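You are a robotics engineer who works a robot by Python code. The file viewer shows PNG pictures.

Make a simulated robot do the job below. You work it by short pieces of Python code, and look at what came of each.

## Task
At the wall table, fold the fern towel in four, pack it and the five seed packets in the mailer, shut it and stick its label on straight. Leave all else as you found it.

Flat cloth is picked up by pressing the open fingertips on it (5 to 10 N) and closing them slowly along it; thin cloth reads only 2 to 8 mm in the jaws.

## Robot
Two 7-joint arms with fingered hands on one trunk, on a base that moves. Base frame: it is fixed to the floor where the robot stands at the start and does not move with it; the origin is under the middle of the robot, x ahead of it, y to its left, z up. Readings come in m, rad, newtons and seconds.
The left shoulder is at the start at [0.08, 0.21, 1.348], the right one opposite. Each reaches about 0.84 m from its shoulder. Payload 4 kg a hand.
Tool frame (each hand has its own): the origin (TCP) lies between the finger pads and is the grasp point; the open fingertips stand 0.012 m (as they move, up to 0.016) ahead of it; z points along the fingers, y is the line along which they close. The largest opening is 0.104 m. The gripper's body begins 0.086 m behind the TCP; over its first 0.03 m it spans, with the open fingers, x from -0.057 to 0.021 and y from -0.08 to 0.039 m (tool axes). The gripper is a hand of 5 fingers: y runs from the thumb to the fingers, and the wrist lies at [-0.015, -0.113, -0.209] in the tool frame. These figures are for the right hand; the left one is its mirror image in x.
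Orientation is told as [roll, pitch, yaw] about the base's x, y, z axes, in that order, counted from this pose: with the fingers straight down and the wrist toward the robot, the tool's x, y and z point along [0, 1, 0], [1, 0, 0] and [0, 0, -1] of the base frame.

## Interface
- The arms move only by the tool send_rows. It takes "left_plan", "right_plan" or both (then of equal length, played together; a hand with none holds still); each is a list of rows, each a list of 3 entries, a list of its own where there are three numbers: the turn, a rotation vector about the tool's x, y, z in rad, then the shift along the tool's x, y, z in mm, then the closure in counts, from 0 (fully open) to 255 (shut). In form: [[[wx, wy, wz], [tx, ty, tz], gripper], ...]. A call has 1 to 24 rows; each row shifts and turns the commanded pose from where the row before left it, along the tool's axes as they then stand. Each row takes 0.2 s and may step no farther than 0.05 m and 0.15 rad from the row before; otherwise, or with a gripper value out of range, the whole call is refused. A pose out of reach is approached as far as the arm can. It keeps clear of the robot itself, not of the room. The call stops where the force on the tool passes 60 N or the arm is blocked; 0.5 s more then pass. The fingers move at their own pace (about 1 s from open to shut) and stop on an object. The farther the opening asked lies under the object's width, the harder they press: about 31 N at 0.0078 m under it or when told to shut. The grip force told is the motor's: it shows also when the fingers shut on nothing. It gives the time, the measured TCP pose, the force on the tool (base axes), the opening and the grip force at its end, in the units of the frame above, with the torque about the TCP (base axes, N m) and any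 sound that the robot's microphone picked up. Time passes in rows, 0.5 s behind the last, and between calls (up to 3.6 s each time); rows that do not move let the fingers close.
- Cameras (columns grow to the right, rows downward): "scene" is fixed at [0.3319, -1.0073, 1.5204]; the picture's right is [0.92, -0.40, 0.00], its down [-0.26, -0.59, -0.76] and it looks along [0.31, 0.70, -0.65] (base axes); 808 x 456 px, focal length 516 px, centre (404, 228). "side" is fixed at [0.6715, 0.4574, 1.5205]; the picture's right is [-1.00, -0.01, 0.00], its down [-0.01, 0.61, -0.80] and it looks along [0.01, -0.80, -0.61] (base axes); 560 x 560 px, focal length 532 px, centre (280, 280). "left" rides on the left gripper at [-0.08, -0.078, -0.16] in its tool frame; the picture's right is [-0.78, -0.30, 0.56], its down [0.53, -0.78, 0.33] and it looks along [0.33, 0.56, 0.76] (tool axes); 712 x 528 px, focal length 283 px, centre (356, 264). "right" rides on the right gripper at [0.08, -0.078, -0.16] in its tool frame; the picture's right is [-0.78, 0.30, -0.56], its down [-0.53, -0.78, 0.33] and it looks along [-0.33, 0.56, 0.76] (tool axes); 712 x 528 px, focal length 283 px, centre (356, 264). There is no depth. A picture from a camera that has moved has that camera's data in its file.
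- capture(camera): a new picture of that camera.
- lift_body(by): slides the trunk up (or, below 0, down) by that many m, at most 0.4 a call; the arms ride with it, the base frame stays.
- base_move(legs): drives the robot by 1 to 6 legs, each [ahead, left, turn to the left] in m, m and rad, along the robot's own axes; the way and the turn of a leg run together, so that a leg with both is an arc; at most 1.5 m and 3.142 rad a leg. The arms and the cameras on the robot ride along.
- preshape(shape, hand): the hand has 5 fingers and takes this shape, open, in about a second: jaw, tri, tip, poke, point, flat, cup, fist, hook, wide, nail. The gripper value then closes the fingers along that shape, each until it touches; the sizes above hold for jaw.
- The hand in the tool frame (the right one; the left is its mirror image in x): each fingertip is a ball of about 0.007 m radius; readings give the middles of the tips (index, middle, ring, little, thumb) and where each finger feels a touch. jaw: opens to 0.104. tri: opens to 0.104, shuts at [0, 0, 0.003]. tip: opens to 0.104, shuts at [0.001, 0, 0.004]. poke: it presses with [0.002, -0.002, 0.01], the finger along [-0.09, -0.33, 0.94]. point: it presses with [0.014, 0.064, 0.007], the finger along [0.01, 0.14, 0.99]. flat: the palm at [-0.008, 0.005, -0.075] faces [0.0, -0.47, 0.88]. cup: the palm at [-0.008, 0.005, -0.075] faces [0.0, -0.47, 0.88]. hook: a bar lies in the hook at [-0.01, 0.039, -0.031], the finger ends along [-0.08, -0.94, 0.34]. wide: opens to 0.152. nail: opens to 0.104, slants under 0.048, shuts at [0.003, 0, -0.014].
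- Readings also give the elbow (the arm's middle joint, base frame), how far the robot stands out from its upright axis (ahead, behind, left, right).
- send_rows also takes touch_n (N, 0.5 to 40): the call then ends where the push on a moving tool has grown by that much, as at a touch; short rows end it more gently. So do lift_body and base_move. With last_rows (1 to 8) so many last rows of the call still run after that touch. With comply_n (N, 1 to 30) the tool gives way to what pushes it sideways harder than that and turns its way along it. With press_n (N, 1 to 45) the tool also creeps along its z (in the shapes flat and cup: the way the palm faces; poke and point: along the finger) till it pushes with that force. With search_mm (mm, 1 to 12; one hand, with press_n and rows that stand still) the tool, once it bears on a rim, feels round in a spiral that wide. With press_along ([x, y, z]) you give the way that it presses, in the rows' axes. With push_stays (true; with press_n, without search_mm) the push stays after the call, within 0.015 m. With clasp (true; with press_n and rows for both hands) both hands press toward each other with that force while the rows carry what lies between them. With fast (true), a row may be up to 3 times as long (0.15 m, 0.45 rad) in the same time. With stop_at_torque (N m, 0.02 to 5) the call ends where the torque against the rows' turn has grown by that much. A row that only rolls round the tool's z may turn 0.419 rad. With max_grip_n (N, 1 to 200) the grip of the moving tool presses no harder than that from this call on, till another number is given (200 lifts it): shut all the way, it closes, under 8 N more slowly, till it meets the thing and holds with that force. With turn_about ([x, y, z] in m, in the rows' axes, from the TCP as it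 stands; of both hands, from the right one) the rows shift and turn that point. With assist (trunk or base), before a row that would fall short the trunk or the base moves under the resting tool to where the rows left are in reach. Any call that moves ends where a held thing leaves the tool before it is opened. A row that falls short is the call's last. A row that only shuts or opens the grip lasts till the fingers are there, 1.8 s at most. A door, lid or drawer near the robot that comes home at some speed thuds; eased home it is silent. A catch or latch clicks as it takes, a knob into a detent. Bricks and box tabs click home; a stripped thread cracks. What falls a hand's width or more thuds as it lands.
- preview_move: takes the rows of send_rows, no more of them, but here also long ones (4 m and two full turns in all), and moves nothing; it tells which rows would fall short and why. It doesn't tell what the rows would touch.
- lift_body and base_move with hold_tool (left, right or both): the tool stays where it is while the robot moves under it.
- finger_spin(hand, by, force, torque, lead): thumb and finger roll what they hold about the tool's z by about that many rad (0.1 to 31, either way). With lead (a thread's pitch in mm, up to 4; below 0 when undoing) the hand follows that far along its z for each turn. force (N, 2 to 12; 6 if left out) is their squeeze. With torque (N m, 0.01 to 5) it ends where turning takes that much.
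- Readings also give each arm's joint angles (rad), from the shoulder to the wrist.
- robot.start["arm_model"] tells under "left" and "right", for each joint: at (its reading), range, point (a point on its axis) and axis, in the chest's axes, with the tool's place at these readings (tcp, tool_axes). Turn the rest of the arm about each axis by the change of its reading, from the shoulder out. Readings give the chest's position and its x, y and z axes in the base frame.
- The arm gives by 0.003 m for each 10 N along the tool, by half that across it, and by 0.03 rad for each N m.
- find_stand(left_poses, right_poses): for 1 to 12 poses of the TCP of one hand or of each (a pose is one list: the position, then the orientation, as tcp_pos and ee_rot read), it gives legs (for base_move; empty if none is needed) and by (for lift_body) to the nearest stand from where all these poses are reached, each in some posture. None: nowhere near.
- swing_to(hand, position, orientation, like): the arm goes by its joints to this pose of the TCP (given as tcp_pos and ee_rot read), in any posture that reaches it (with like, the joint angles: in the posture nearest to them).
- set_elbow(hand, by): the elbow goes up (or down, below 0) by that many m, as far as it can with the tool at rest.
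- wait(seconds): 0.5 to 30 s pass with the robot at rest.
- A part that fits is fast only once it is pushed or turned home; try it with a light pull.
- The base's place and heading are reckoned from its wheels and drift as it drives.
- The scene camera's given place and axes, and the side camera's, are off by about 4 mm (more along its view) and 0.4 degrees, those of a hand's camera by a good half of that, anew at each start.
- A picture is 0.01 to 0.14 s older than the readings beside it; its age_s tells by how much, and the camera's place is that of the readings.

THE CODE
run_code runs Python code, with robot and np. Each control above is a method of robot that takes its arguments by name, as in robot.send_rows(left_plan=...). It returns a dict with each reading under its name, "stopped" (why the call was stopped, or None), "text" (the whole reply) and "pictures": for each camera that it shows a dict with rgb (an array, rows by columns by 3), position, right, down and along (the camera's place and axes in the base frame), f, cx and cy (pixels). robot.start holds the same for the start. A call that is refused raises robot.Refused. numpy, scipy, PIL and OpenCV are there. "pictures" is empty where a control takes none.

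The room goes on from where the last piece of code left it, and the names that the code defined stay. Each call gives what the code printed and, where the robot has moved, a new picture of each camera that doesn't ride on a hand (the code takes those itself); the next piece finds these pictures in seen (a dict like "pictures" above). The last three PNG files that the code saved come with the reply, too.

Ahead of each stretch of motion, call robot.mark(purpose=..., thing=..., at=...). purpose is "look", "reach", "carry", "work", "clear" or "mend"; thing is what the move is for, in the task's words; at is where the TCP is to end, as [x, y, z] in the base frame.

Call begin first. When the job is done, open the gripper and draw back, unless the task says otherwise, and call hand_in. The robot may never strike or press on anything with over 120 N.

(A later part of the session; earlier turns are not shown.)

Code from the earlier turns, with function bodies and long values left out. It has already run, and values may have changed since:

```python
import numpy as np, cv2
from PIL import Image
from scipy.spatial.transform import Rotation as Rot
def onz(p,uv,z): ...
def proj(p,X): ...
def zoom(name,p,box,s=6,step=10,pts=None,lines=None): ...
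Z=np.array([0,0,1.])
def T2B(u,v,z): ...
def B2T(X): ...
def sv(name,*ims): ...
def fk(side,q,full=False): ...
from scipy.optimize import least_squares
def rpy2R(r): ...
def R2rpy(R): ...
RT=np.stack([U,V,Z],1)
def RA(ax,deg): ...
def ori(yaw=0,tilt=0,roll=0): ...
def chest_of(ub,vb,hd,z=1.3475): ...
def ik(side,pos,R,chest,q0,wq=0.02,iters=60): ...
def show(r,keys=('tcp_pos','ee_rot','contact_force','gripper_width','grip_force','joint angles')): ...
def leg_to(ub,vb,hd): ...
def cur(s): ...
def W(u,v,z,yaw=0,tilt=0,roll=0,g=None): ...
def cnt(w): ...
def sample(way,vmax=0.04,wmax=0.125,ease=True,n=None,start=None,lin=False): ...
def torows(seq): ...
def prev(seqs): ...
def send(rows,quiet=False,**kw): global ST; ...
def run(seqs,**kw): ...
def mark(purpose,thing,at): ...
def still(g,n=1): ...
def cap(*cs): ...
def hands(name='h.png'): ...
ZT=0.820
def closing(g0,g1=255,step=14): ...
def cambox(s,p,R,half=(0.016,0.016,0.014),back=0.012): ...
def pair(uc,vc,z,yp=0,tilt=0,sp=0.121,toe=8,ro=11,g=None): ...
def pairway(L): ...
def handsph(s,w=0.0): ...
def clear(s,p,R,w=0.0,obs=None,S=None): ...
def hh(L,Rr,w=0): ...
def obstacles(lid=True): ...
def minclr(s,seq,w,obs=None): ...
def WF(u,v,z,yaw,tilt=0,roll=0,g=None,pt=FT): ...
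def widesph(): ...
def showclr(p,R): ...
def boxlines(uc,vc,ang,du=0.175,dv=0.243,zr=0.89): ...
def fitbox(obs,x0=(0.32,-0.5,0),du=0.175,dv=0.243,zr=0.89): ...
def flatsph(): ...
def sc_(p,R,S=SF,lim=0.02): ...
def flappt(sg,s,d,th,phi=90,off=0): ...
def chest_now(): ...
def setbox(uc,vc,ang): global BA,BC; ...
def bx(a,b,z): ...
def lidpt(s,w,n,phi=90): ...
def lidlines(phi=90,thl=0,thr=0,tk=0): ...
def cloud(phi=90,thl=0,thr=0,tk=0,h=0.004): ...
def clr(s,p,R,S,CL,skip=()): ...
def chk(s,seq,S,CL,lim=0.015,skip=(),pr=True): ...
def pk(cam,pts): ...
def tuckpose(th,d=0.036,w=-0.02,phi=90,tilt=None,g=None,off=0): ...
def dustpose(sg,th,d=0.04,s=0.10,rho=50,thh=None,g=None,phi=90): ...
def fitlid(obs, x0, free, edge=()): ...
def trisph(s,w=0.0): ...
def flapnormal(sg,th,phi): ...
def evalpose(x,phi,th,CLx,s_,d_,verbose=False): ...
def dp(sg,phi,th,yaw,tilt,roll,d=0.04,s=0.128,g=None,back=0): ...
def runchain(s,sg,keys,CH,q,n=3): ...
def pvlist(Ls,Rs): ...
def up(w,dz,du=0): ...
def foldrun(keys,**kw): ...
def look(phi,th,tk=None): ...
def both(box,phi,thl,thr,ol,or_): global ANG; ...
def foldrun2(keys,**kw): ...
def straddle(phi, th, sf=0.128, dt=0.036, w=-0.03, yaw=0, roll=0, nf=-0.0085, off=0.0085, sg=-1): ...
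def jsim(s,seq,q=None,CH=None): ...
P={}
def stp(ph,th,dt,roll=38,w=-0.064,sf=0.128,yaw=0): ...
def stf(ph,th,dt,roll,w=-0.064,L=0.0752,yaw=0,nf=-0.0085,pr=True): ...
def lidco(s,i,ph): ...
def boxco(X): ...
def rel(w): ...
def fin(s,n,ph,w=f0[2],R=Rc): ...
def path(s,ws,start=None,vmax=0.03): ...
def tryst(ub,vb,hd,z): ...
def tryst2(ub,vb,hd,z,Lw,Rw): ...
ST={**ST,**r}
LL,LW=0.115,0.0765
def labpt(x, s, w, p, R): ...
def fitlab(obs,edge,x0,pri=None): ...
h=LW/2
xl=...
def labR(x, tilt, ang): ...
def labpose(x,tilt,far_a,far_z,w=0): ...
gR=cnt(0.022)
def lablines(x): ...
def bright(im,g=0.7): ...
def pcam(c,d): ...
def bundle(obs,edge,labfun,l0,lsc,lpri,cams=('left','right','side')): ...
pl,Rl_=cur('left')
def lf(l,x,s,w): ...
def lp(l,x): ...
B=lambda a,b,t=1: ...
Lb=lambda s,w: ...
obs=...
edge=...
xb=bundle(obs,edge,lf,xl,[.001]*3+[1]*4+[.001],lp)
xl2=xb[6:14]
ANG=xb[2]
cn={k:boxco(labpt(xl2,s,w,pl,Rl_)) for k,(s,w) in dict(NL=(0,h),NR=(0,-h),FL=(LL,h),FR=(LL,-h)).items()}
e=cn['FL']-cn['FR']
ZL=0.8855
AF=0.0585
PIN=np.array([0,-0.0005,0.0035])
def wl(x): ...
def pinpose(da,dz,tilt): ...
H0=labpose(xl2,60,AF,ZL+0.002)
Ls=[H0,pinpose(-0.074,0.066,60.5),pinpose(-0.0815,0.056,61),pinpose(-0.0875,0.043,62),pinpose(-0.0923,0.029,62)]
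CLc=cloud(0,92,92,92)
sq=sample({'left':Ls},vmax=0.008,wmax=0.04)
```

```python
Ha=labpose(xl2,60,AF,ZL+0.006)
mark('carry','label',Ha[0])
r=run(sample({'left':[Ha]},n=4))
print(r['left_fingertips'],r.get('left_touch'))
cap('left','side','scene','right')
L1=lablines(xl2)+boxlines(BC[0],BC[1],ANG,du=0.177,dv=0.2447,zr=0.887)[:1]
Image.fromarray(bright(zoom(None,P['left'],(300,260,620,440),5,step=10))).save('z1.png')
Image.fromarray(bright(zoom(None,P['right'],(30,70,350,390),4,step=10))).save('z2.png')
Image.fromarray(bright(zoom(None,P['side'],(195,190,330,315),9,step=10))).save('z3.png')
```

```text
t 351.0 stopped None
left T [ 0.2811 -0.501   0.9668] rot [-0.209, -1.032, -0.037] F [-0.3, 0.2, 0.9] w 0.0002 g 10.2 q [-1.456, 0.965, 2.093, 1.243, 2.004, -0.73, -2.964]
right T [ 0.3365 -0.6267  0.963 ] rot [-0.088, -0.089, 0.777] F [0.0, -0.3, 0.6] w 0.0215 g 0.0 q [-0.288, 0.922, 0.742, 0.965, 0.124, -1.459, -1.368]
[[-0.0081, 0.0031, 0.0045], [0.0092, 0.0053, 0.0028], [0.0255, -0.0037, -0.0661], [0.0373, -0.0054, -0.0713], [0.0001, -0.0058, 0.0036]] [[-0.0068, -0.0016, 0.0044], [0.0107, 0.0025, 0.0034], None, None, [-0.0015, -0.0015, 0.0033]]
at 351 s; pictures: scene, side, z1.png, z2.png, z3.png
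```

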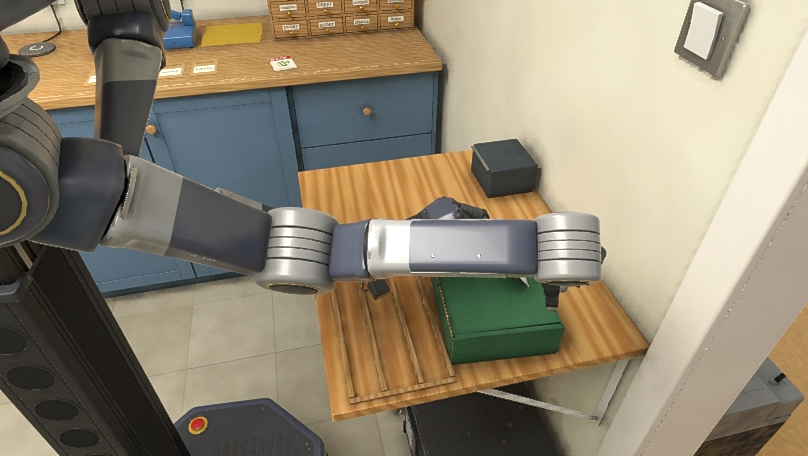

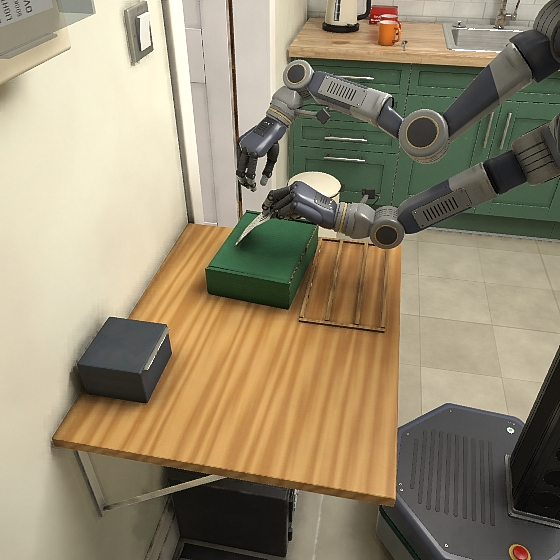

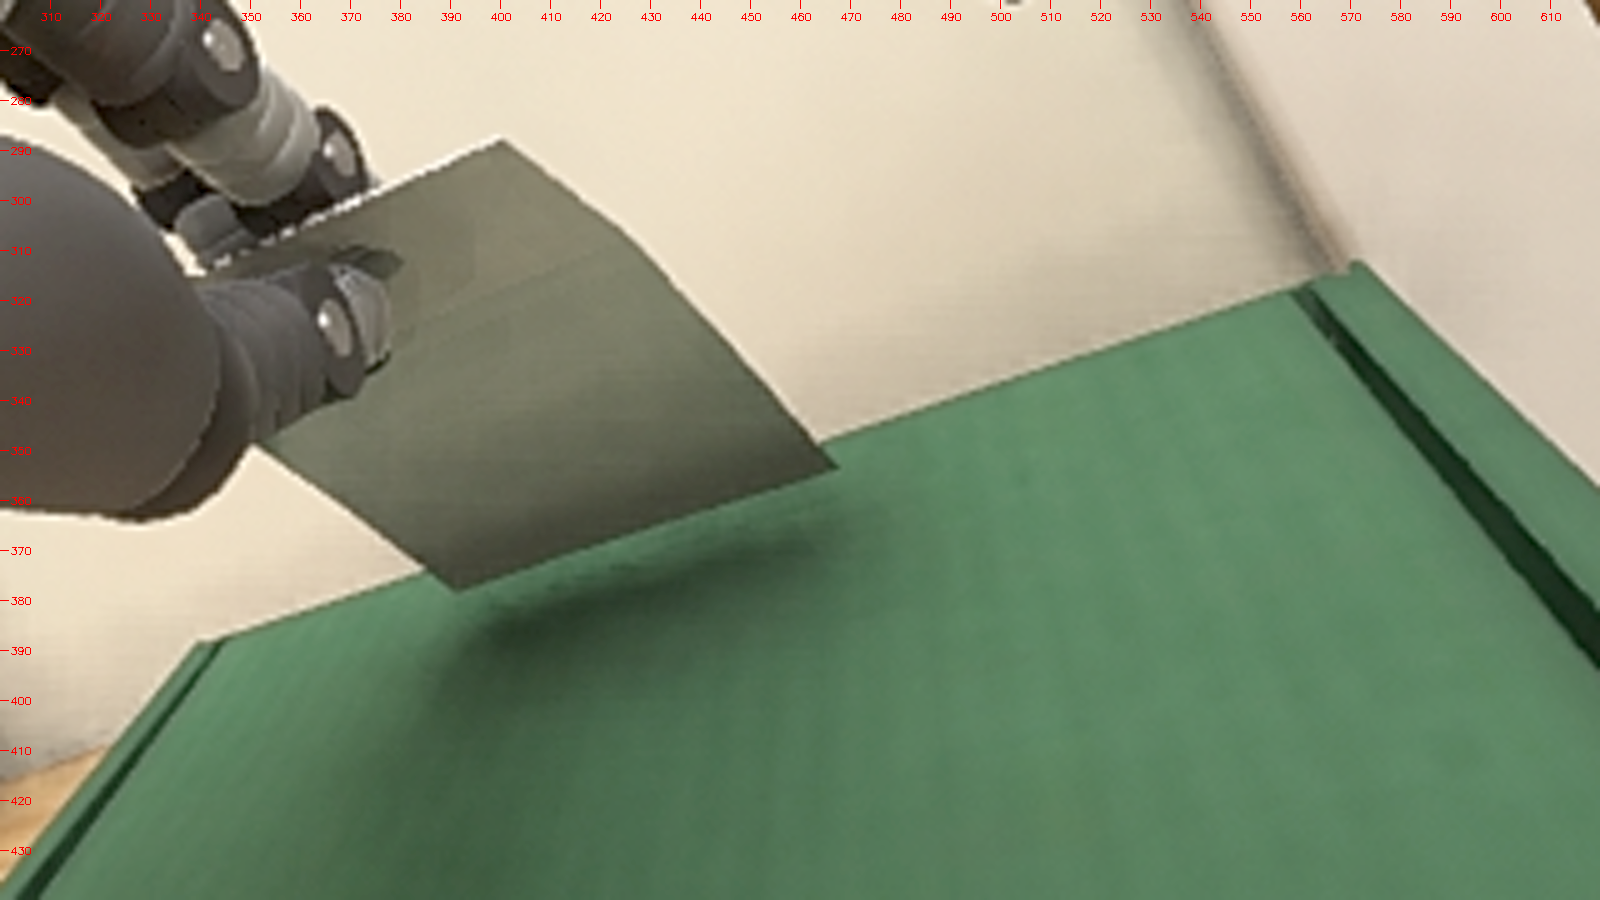

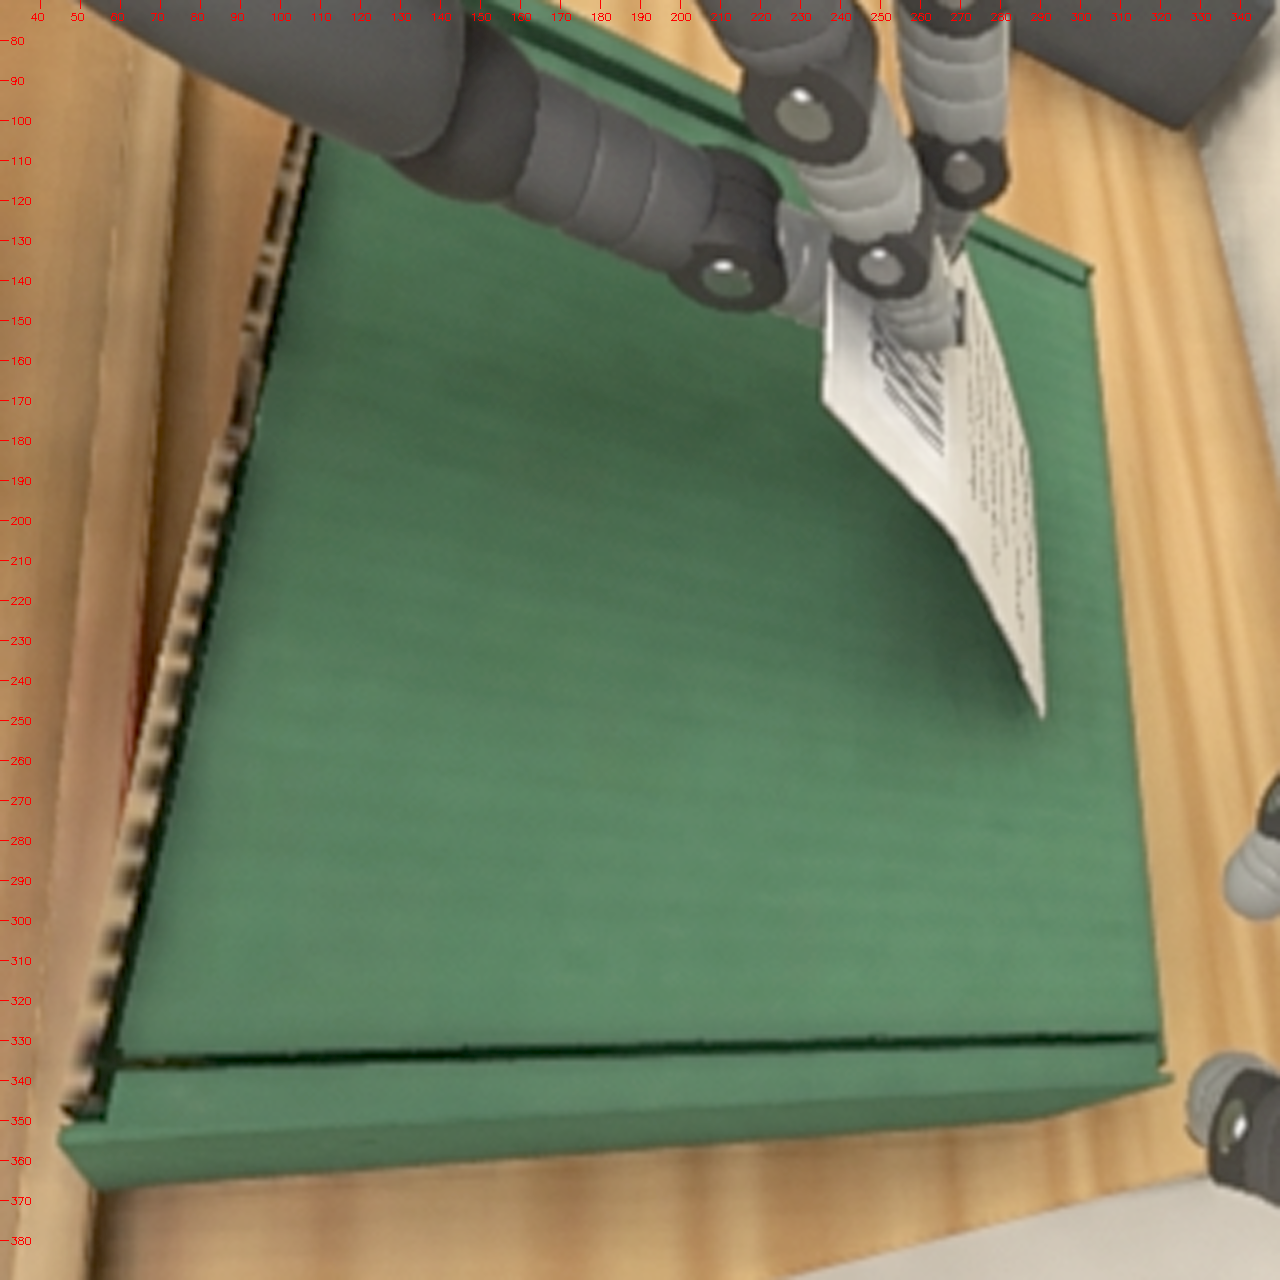

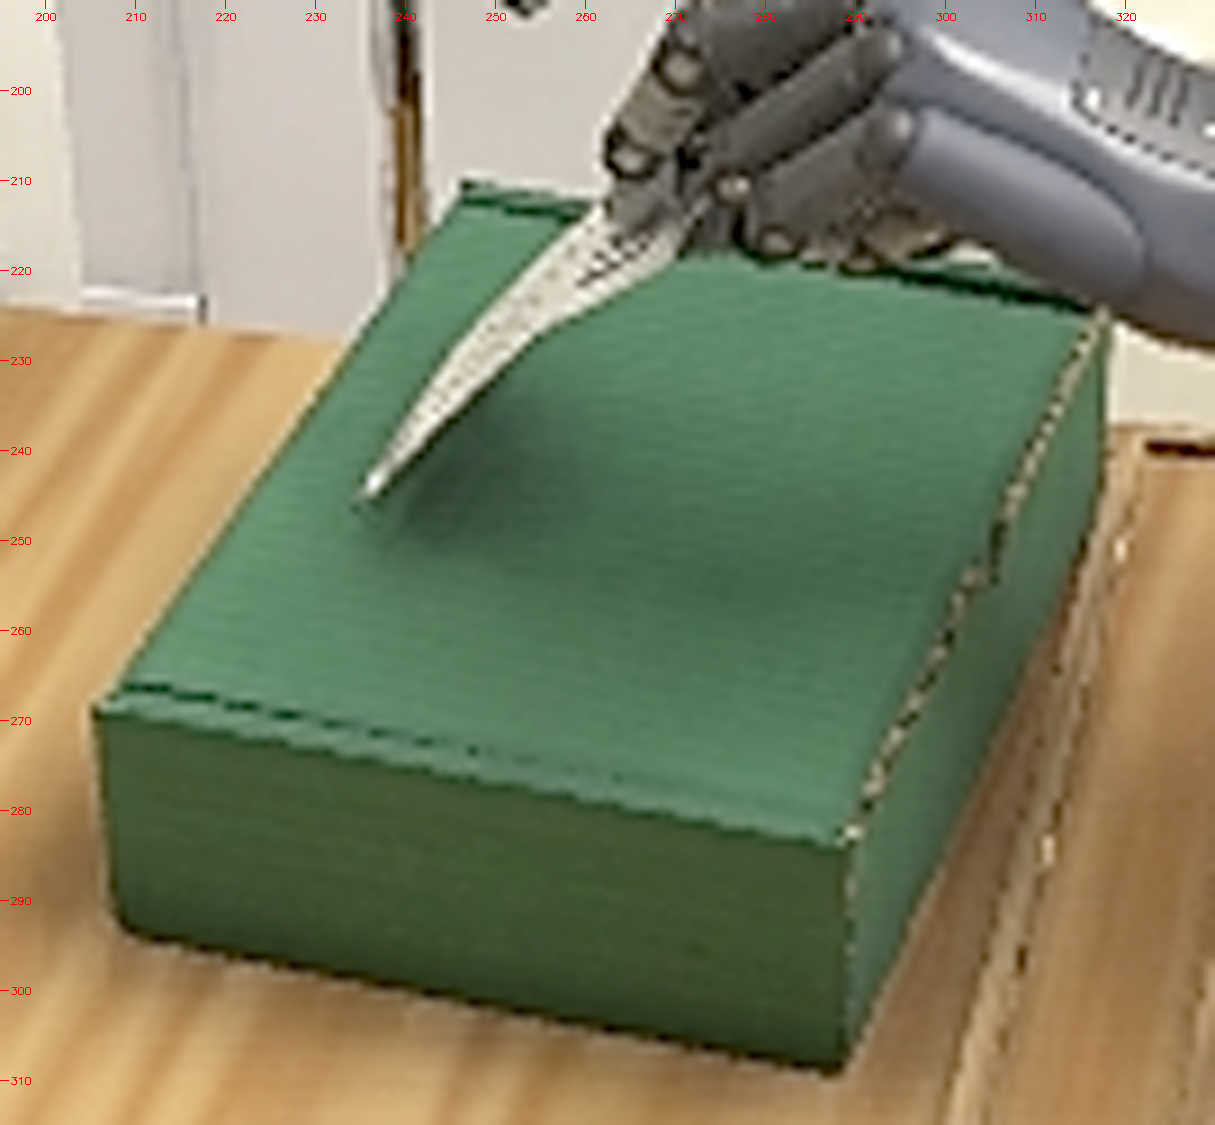

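```python
pl,Rl_=cur('left')
cn={k:boxco(labpt(xl2,s,w,pl,Rl_)) for k,(s,w) in dict(NL=(0,h),NR=(0,-h),FL=(LL,h),FR=(LL,-h)).items()}
print(cn); e=cn['FL']-cn['FR']; yw=np.degrees(np.arctan2(-e[0],e[1])); print('yaw rel. box',yw,'dz',e[2]); assert abs(yw)<1.5
sq=sample({'left':Ls},vmax=0.007,wmax=0.04); t_=prev(sq); assert t_.startswith('every row')
mark('carry','label',Ls[-1][0])
r=run(sq,touch_n=5)
print(r['left_fingertips'],r.get('left_touch'))
cap('left','side','scene','right')
Image.fromarray(bright(zoom(None,P['left'],(280,230,600,410),5,step=10))).save('z1.png')
Image.fromarray(bright(zoom(None,P['right'],(30,70,350,390),4,step=10))).save('z2.png')
Image.fromarray(bright(zoom(None,P['side'],(195,190,330,315),9,step=10))).save('z3.png')
```

```text
{'NL': array([-0.0218,  0.0386,  0.9741]), 'NR': array([-0.0219, -0.0379,  0.9737]), 'FL': array([0.0592, 0.0389, 0.8933]), 'FR': array([ 0.0591, -0.0376,  0.8929])}
yaw rel. box -0.07489640114836782 dz 0.00039999999999995595
preview 11 rows: every row is in reach
t 354.0 stopped None
left T [ 0.2571 -0.4982  0.9154] rot [-0.241, -1.068, -0.01] F [0.3, -0.2, 0.1] w 0.0002 g 9.9 q [-1.412, 0.897, 2.22, 1.061, 2.014, -0.953, -3.005]
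right T [ 0.3364 -0.6266  0.963 ] rot [-0.088, -0.089, 0.777] F [-0.7, -1.0, -0.3] w 0.0215 g 0.0 q [-0.288, 0.92, 0.742, 0.963, 0.126, -1.457, -1.37]
[[-0.0073, 0.0046, 0.0031], [0.0102, 0.0061, 0.0024], [0.0255, -0.0037, -0.0661], [0.0373, -0.0054, -0.0713], [0.0004, -0.0045, 0.0032]] [[-0.0083, -0.0007, 0.0038], [0.0093, 0.0021, 0.0022], None, None, [-0.0013, 0.0008, 0.0031]]
at 354 s; pictures: scene, side, z1.png, z2.png, z3.png
```

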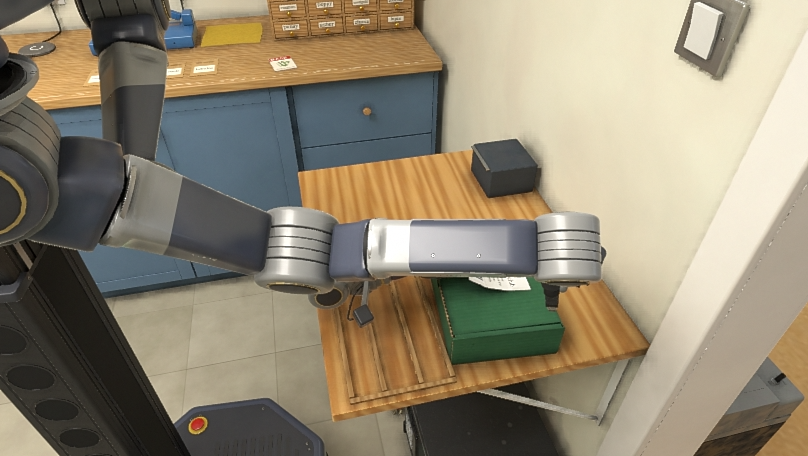

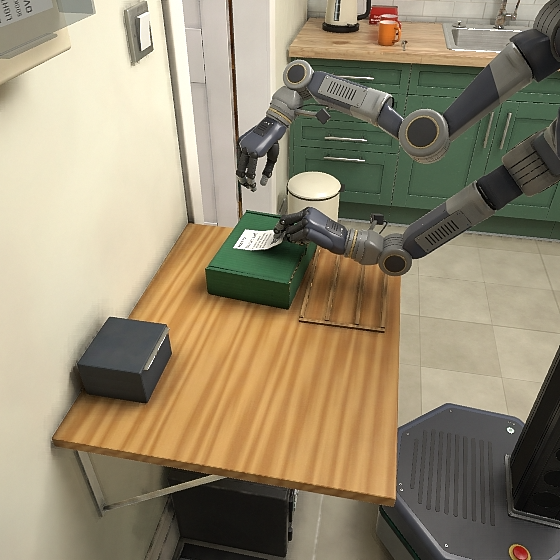

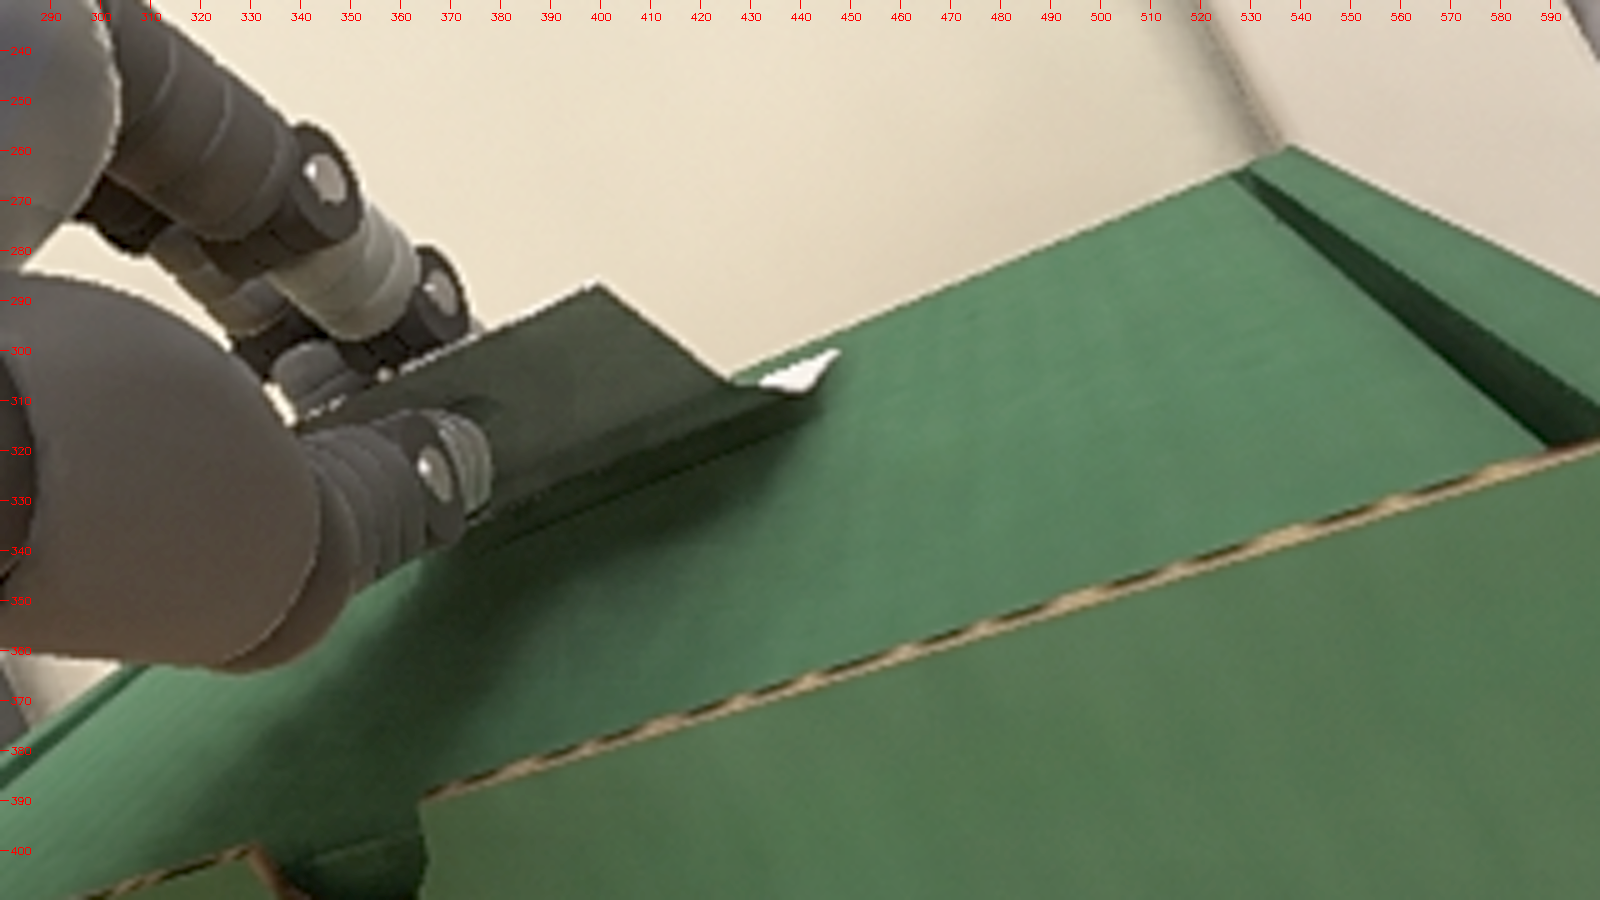

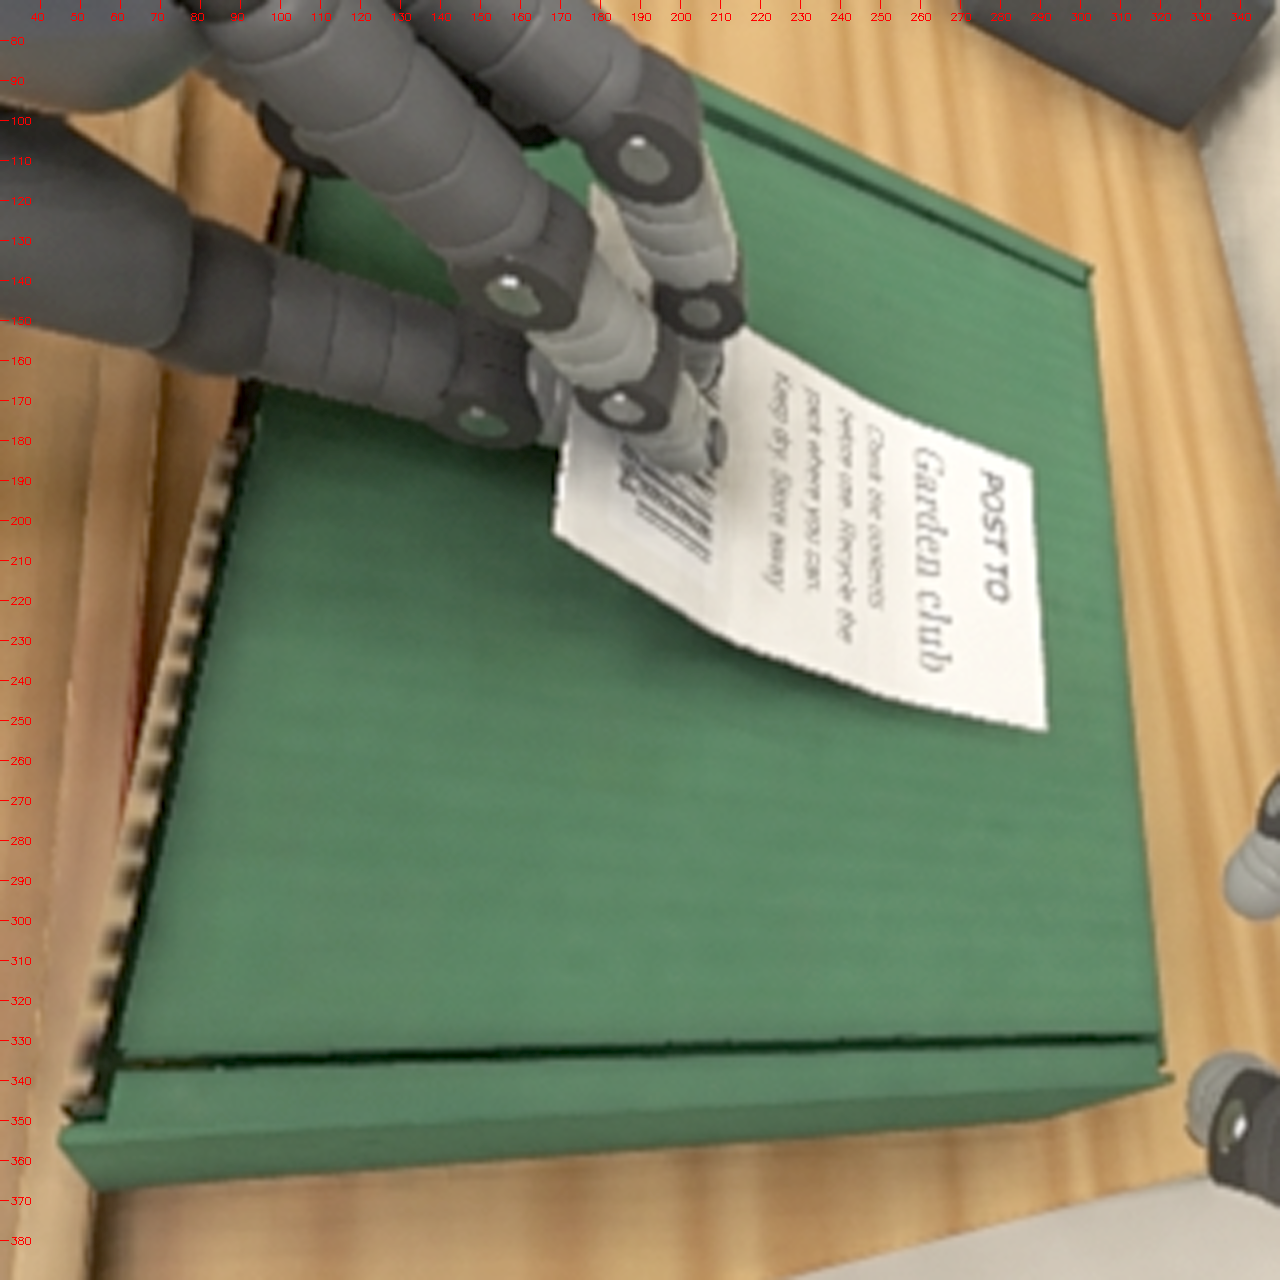

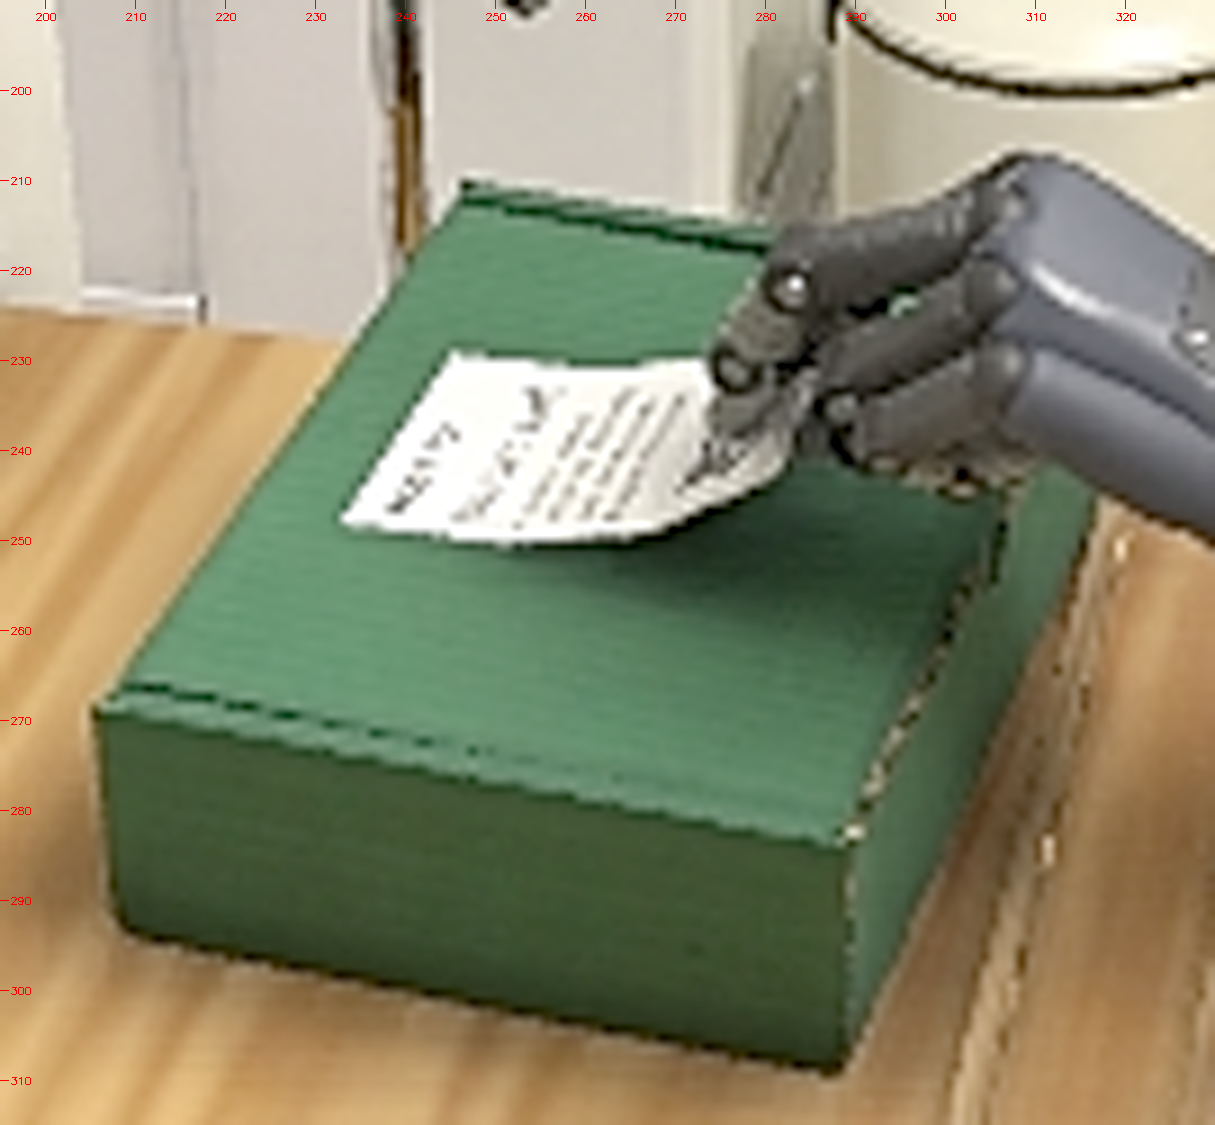

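```python
CR=pcam('right',xb[14+6:14+12]); CS=pcam('side',xb[14+12:14+18])
def ang2(a,b): e=b-a; return np.degrees(np.arctan2(-e[0],e[1]))
a_,b_=boxco(onz(CR,(292,252.5),ZL)),boxco(onz(CR,(288,186.5),ZL)); print('far edge',a_,b_,ang2(a_,b_))
c_,d_=boxco(onz(CR,(320,329),ZL)),boxco(onz(CR,(302.3,143),ZL)); print('lid back edge',c_,d_,ang2(c_,d_))
print('side',boxco(onz(CS,(245.3,228.8),ZL)),boxco(onz(CS,(232.7,248.3),ZL)))
for o_ in [(55,0,0),(55,2,-3),(60,2,-4),(55,3,-5)]:
    Rp=W(*bx(0.036,0,0.894),*o_,gR); Ra=up(Rp,0.022); Rm=W(*bx(0.042,-0.05,0.94),*o_,gR)
    print(o_,pvlist(None,[Rm,Ra,Rp])[0][:200],hh(cur('left'),Rp,0.02),[boxco(Rp[0]+Rp[1]@np.array(ST['right_fingertips'][i])) for i in (0,1,4)])
```

```text
far edge [ 0.0623 -0.0381  0.8855] [0.063  0.0398 0.8855] -0.5148391041923566
lid back edge [ 0.0865 -0.1127  0.8855] [0.087  0.1127 0.8855] -0.1270977939968194
side [ 0.0634 -0.0434  0.8855] [0.0622 0.0382 0.8855]
(55, 0, 0) every row is in reach 0.031 [array([0.0365, 0.0194, 0.8894]), array([0.0522, 0.0111, 0.8903]), array([ 0.0263, -0.0166,  0.8915])]
(55, 2, -3) every row is in reach 0.029 [array([0.0368, 0.0194, 0.8895]), array([0.0524, 0.0111, 0.8914]), array([ 0.0264, -0.0165,  0.8908])]
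(60, 2, -4) every row is in reach 0.031 [array([0.0352, 0.0193, 0.8894]), array([0.0514, 0.0124, 0.8915]), array([ 0.028 , -0.0173,  0.8908])]
(55, 3, -5) every row is in reach 0.027 [array([0.037 , 0.0194, 0.8895]), array([0.0525, 0.011 , 0.892 ]), array([ 0.0266, -0.0165,  0.8905])]
at 354 s; pictures: scene, side
```

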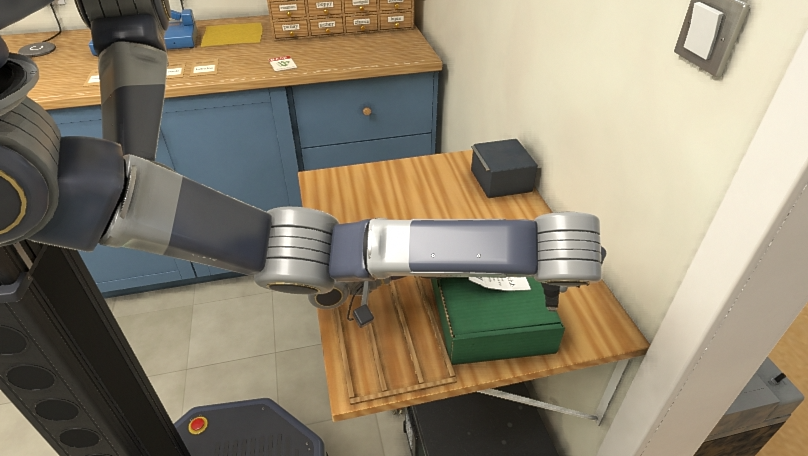

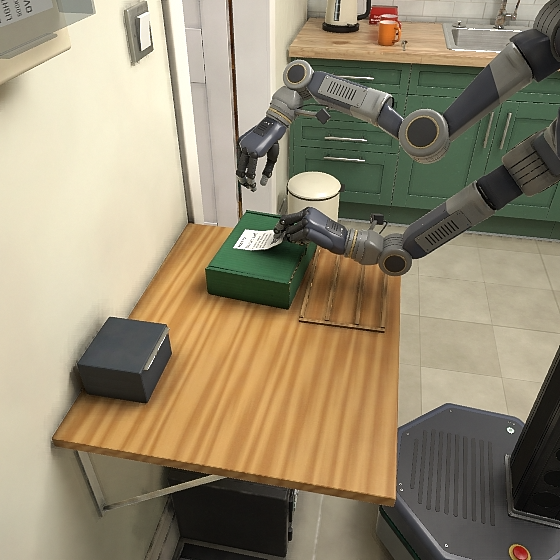

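```python
oR=(57,2,0)
Rp=W(*bx(0.039,0,0.888),*oR,gR); Ra=W(*bx(0.039,0,0.909),*oR,gR); Rm=W(*bx(0.044,-0.035,0.94),*oR,gR)
sq=sample({'right':[Rm,Ra]},vmax=0.028)
print(min(hh(cur('left'),x,0.02) for x in sq['right'])); t_=pvlist(None,[Rm,Ra,Rp])[0]; assert t_.startswith('every row')
mark('reach','label',Ra[0]); r=run(sq)
mark('work','label',up(Rp,0.007)[0])
p,R=cur('right'); r=run(sample({'right':[(p+(Rp[0][2]-p[2])*Z,R,gR)]},n=7,ease=False),touch_n=7)
print(r.get('right_touch'),r['right_fingertips'],r.get('left_touch')); print([l for l in r['text'].split('\n') if 'sound' in l or 'click' in l or 'heard' in l])
cap('left','side','scene','right')
Image.fromarray(bright(zoom(None,P['left'],(280,200,600,410),4,step=10))).save('z1.png')
Image.fromarray(bright(zoom(None,P['right'],(100,120,500,480),3,step=20))).save('z2.png')
Image.fromarray(bright(zoom(None,P['side'],(195,190,330,315),8,step=10))).save('z3.png')
```

```text
0.038
t 355.9 stopped None
left T [ 0.2572 -0.4986  0.9159] rot [-0.241, -1.068, -0.01] F [-0.1, 0.2, -0.6] w 0.0002 g 9.4 q [-1.412, 0.897, 2.218, 1.063, 2.014, -0.953, -3.007]
right T [ 0.3324 -0.5037  0.9083] rot [0.002, -0.03, 0.815] F [-0.7, -0.2, 0.3] w 0.0215 g 0.1 q [-0.435, 0.93, 0.684, 0.728, 0.093, -1.244, -1.197]
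t 357.8 stopped stopped in row 7 (right hand): the force on the tool changed by as much as was asked; the commanded pose now lies on the row's line, as far along as the tool got
left T [ 0.2573 -0.4986  0.9158] rot [-0.242, -1.063, -0.008] F [0.2, 0.3, 0.0] w 0.0002 g 9.8 q [-1.412, 0.899, 2.218, 1.061, 2.014, -0.951, -3.007]
right T [ 0.3316 -0.5049  0.8989] rot [0.002, -0.03, 0.815] F [-0.2, 0.2, 0.7] w 0.0214 g 0.0 q [-0.424, 0.925, 0.682, 0.703, 0.099, -1.22, -1.21]
[None, None, None, None, [0.0038, -0.0219, 0.012]] [[0.0089, 0.0172, 0.0046], [-0.0088, 0.0175, 0.0037], [-0.024, -0.007, -0.0554], [-0.037, -0.008, -0.0615], [0.0005, -0.0192, 0.0025]] [[-0.0091, -0.0008, 0.0036], [0.0096, 0.0014, 0.0035], None, None, [-0.0011, 0.0001, 0.0026]]
[]
at 358 s; pictures: scene, side, z1.png, z2.png, z3.png
```

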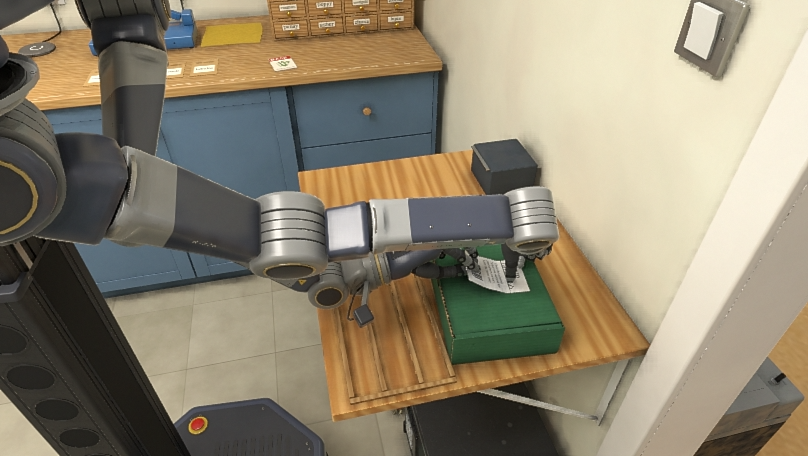

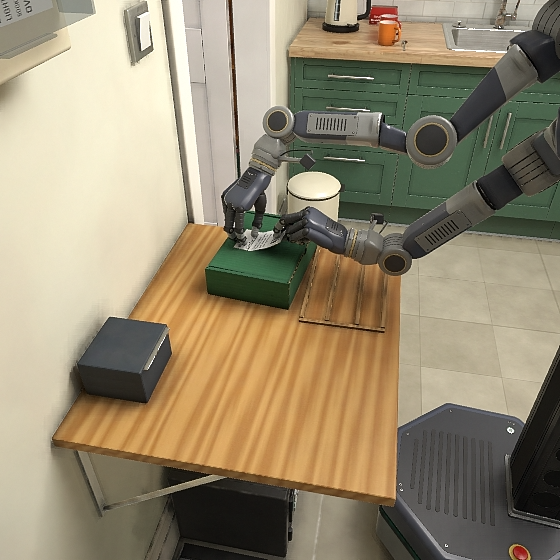

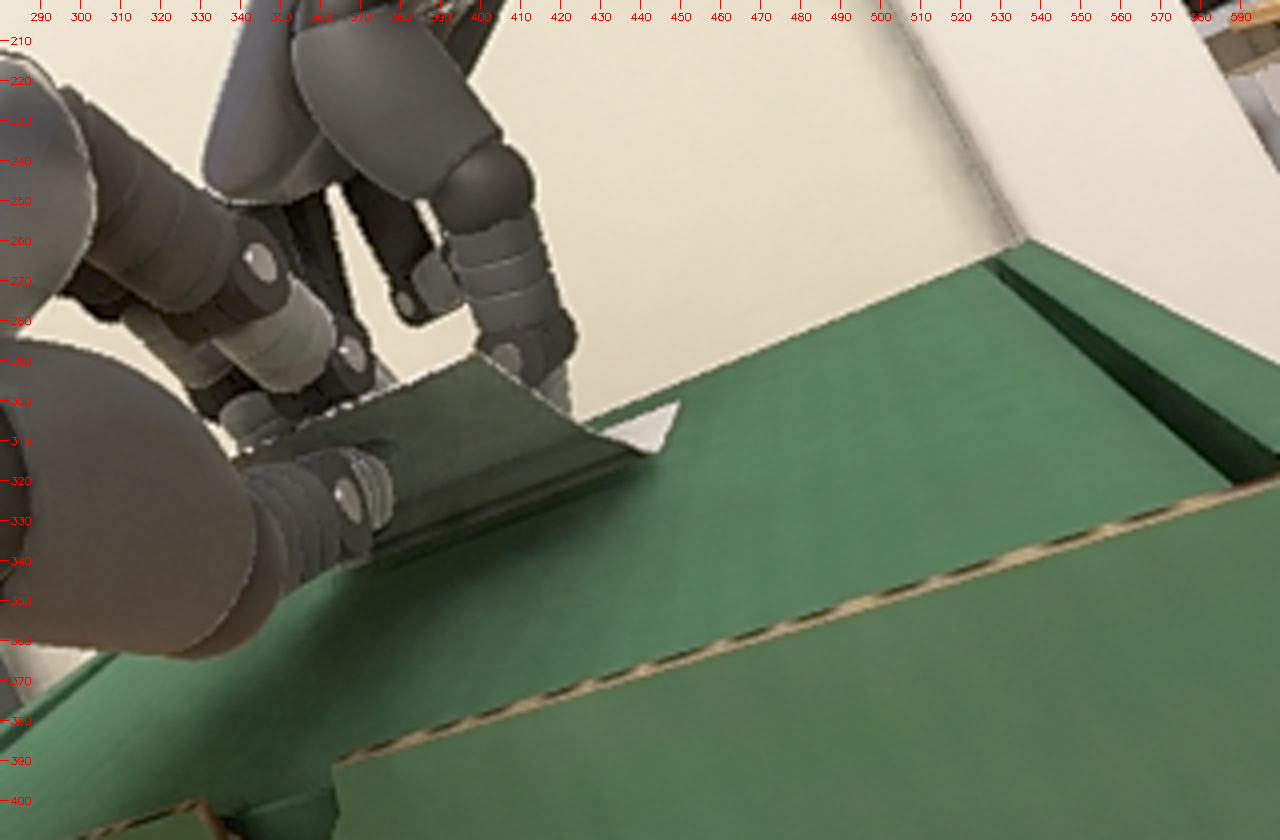

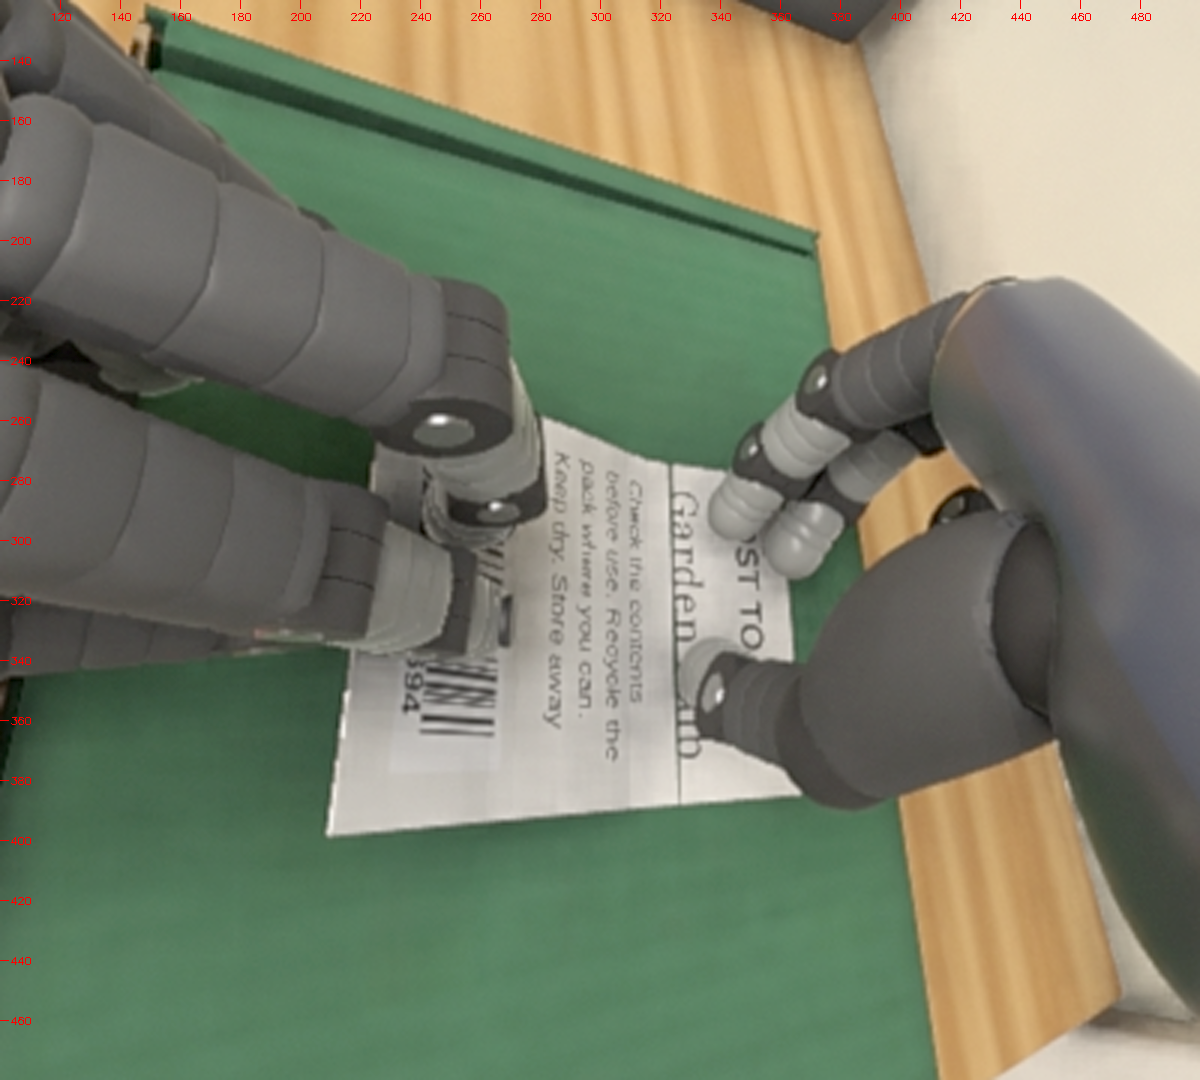

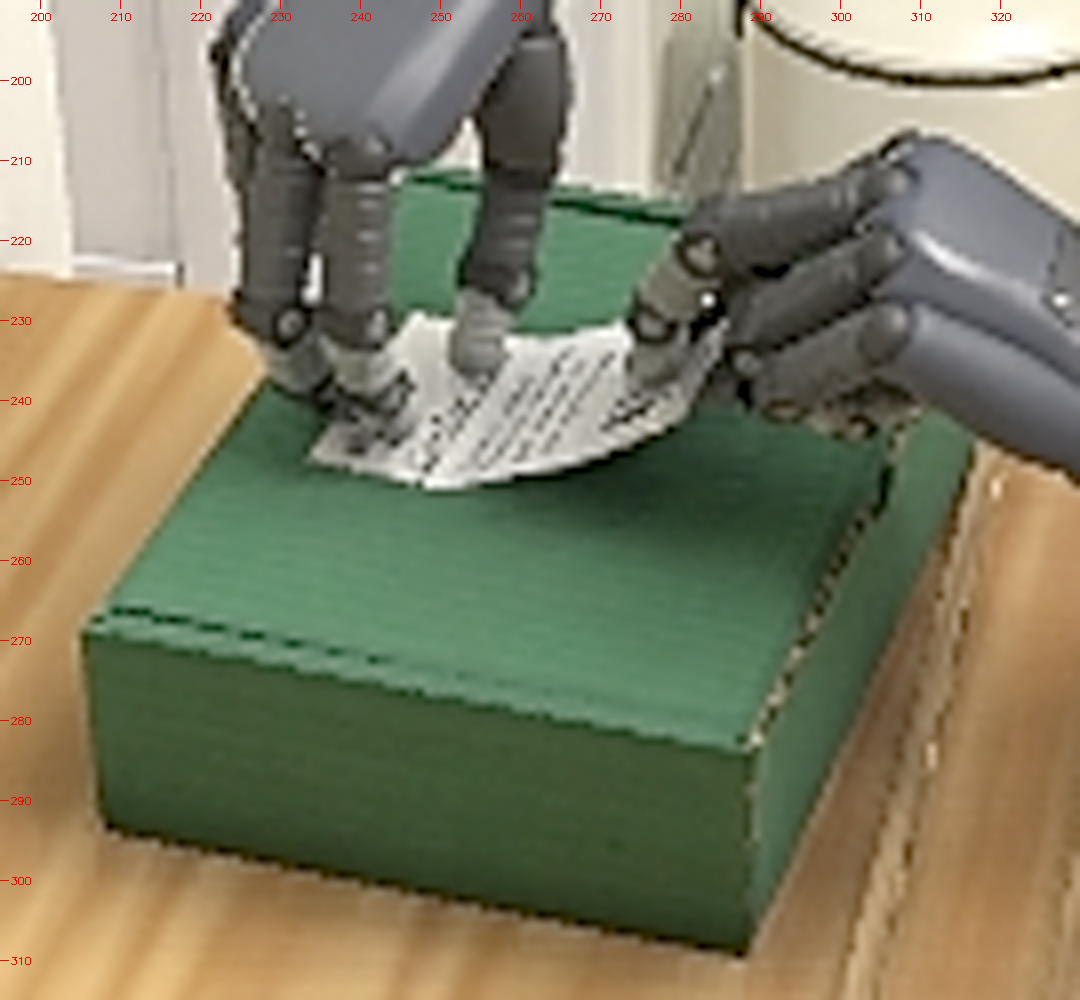

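```python
pl,Rl_=cur('left'); g12=cnt(0.012); Ub=RT@BA@np.array([1,0,0])
X1=(pl-0.004*Ub+0.002*Z,Rl_,g12); X2=(pl-0.045*Ub+0.005*Z,Rl_,g12)
X3=W(0.185,-0.44,0.96,-2,55,0,cnt(0.04)); X4=W(0.18,-0.27,1.02,0,40,0,0)
for w_ in (X1,X2,X3,X4):
    c2=clr('left',w_[0],w_[1],trisph('left',0.012),CLc); print(np.round(B2T(w_[0]),4),{k:v for k,v in c2.items() if v[0]<0.015})
t_=pvlist([X1,X2,X3,X4],None)[0]; print(t_[:500])
mark('work','label',cur('right')[0])
r=send({'right':still(gR,5)},press_n=7,push_stays=True)
print(r.get('right_touch'),r.get('right_mean force'),r['right_fingertips']); print([l for l in r['text'].split('\n') if 'sound' in l or 'click' in l or 'heard' in l or 'push' in l])
```

```text
[ 0.2534 -0.4982  0.9178] {'lid': (0.006, 21), 'tuck': (0.008, 22), 'front': (0.005, 22)}
[ 0.2126 -0.4939  0.9208] {'lid': (0.013, 20), 'tuck': (0.013, 20), 'front': (0.011, 20)}
[ 0.185 -0.44   0.96 ] {}
[ 0.18 -0.27  1.02] {}
every row is in reach
t 359.2 stopped None
left T [ 0.2572 -0.4987  0.9159] rot [-0.243, -1.066, -0.009] F [0.3, -0.1, -0.2] w 0.0002 g 9.8 q [-1.41, 0.897, 2.217, 1.059, 2.014, -0.953, -3.007]
right T [ 0.3314 -0.5055  0.8986] rot [-0.002, -0.034, 0.812] F [0.5, -0.3, 8.5] w 0.0223 g 0.0 q [-0.424, 0.923, 0.681, 0.702, 0.101, -1.216, -1.21]
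[None, None, None, None, [0.0041, -0.0219, 0.0118]] [0.06, -0.24, 6.01] [[0.0089, 0.0172, 0.0046], [-0.0088, 0.0175, 0.0037], [-0.024, -0.007, -0.0554], [-0.037, -0.008, -0.0615], [0.0005, -0.0192, 0.0025]]
[]
at 359 s; pictures: scene, side
```

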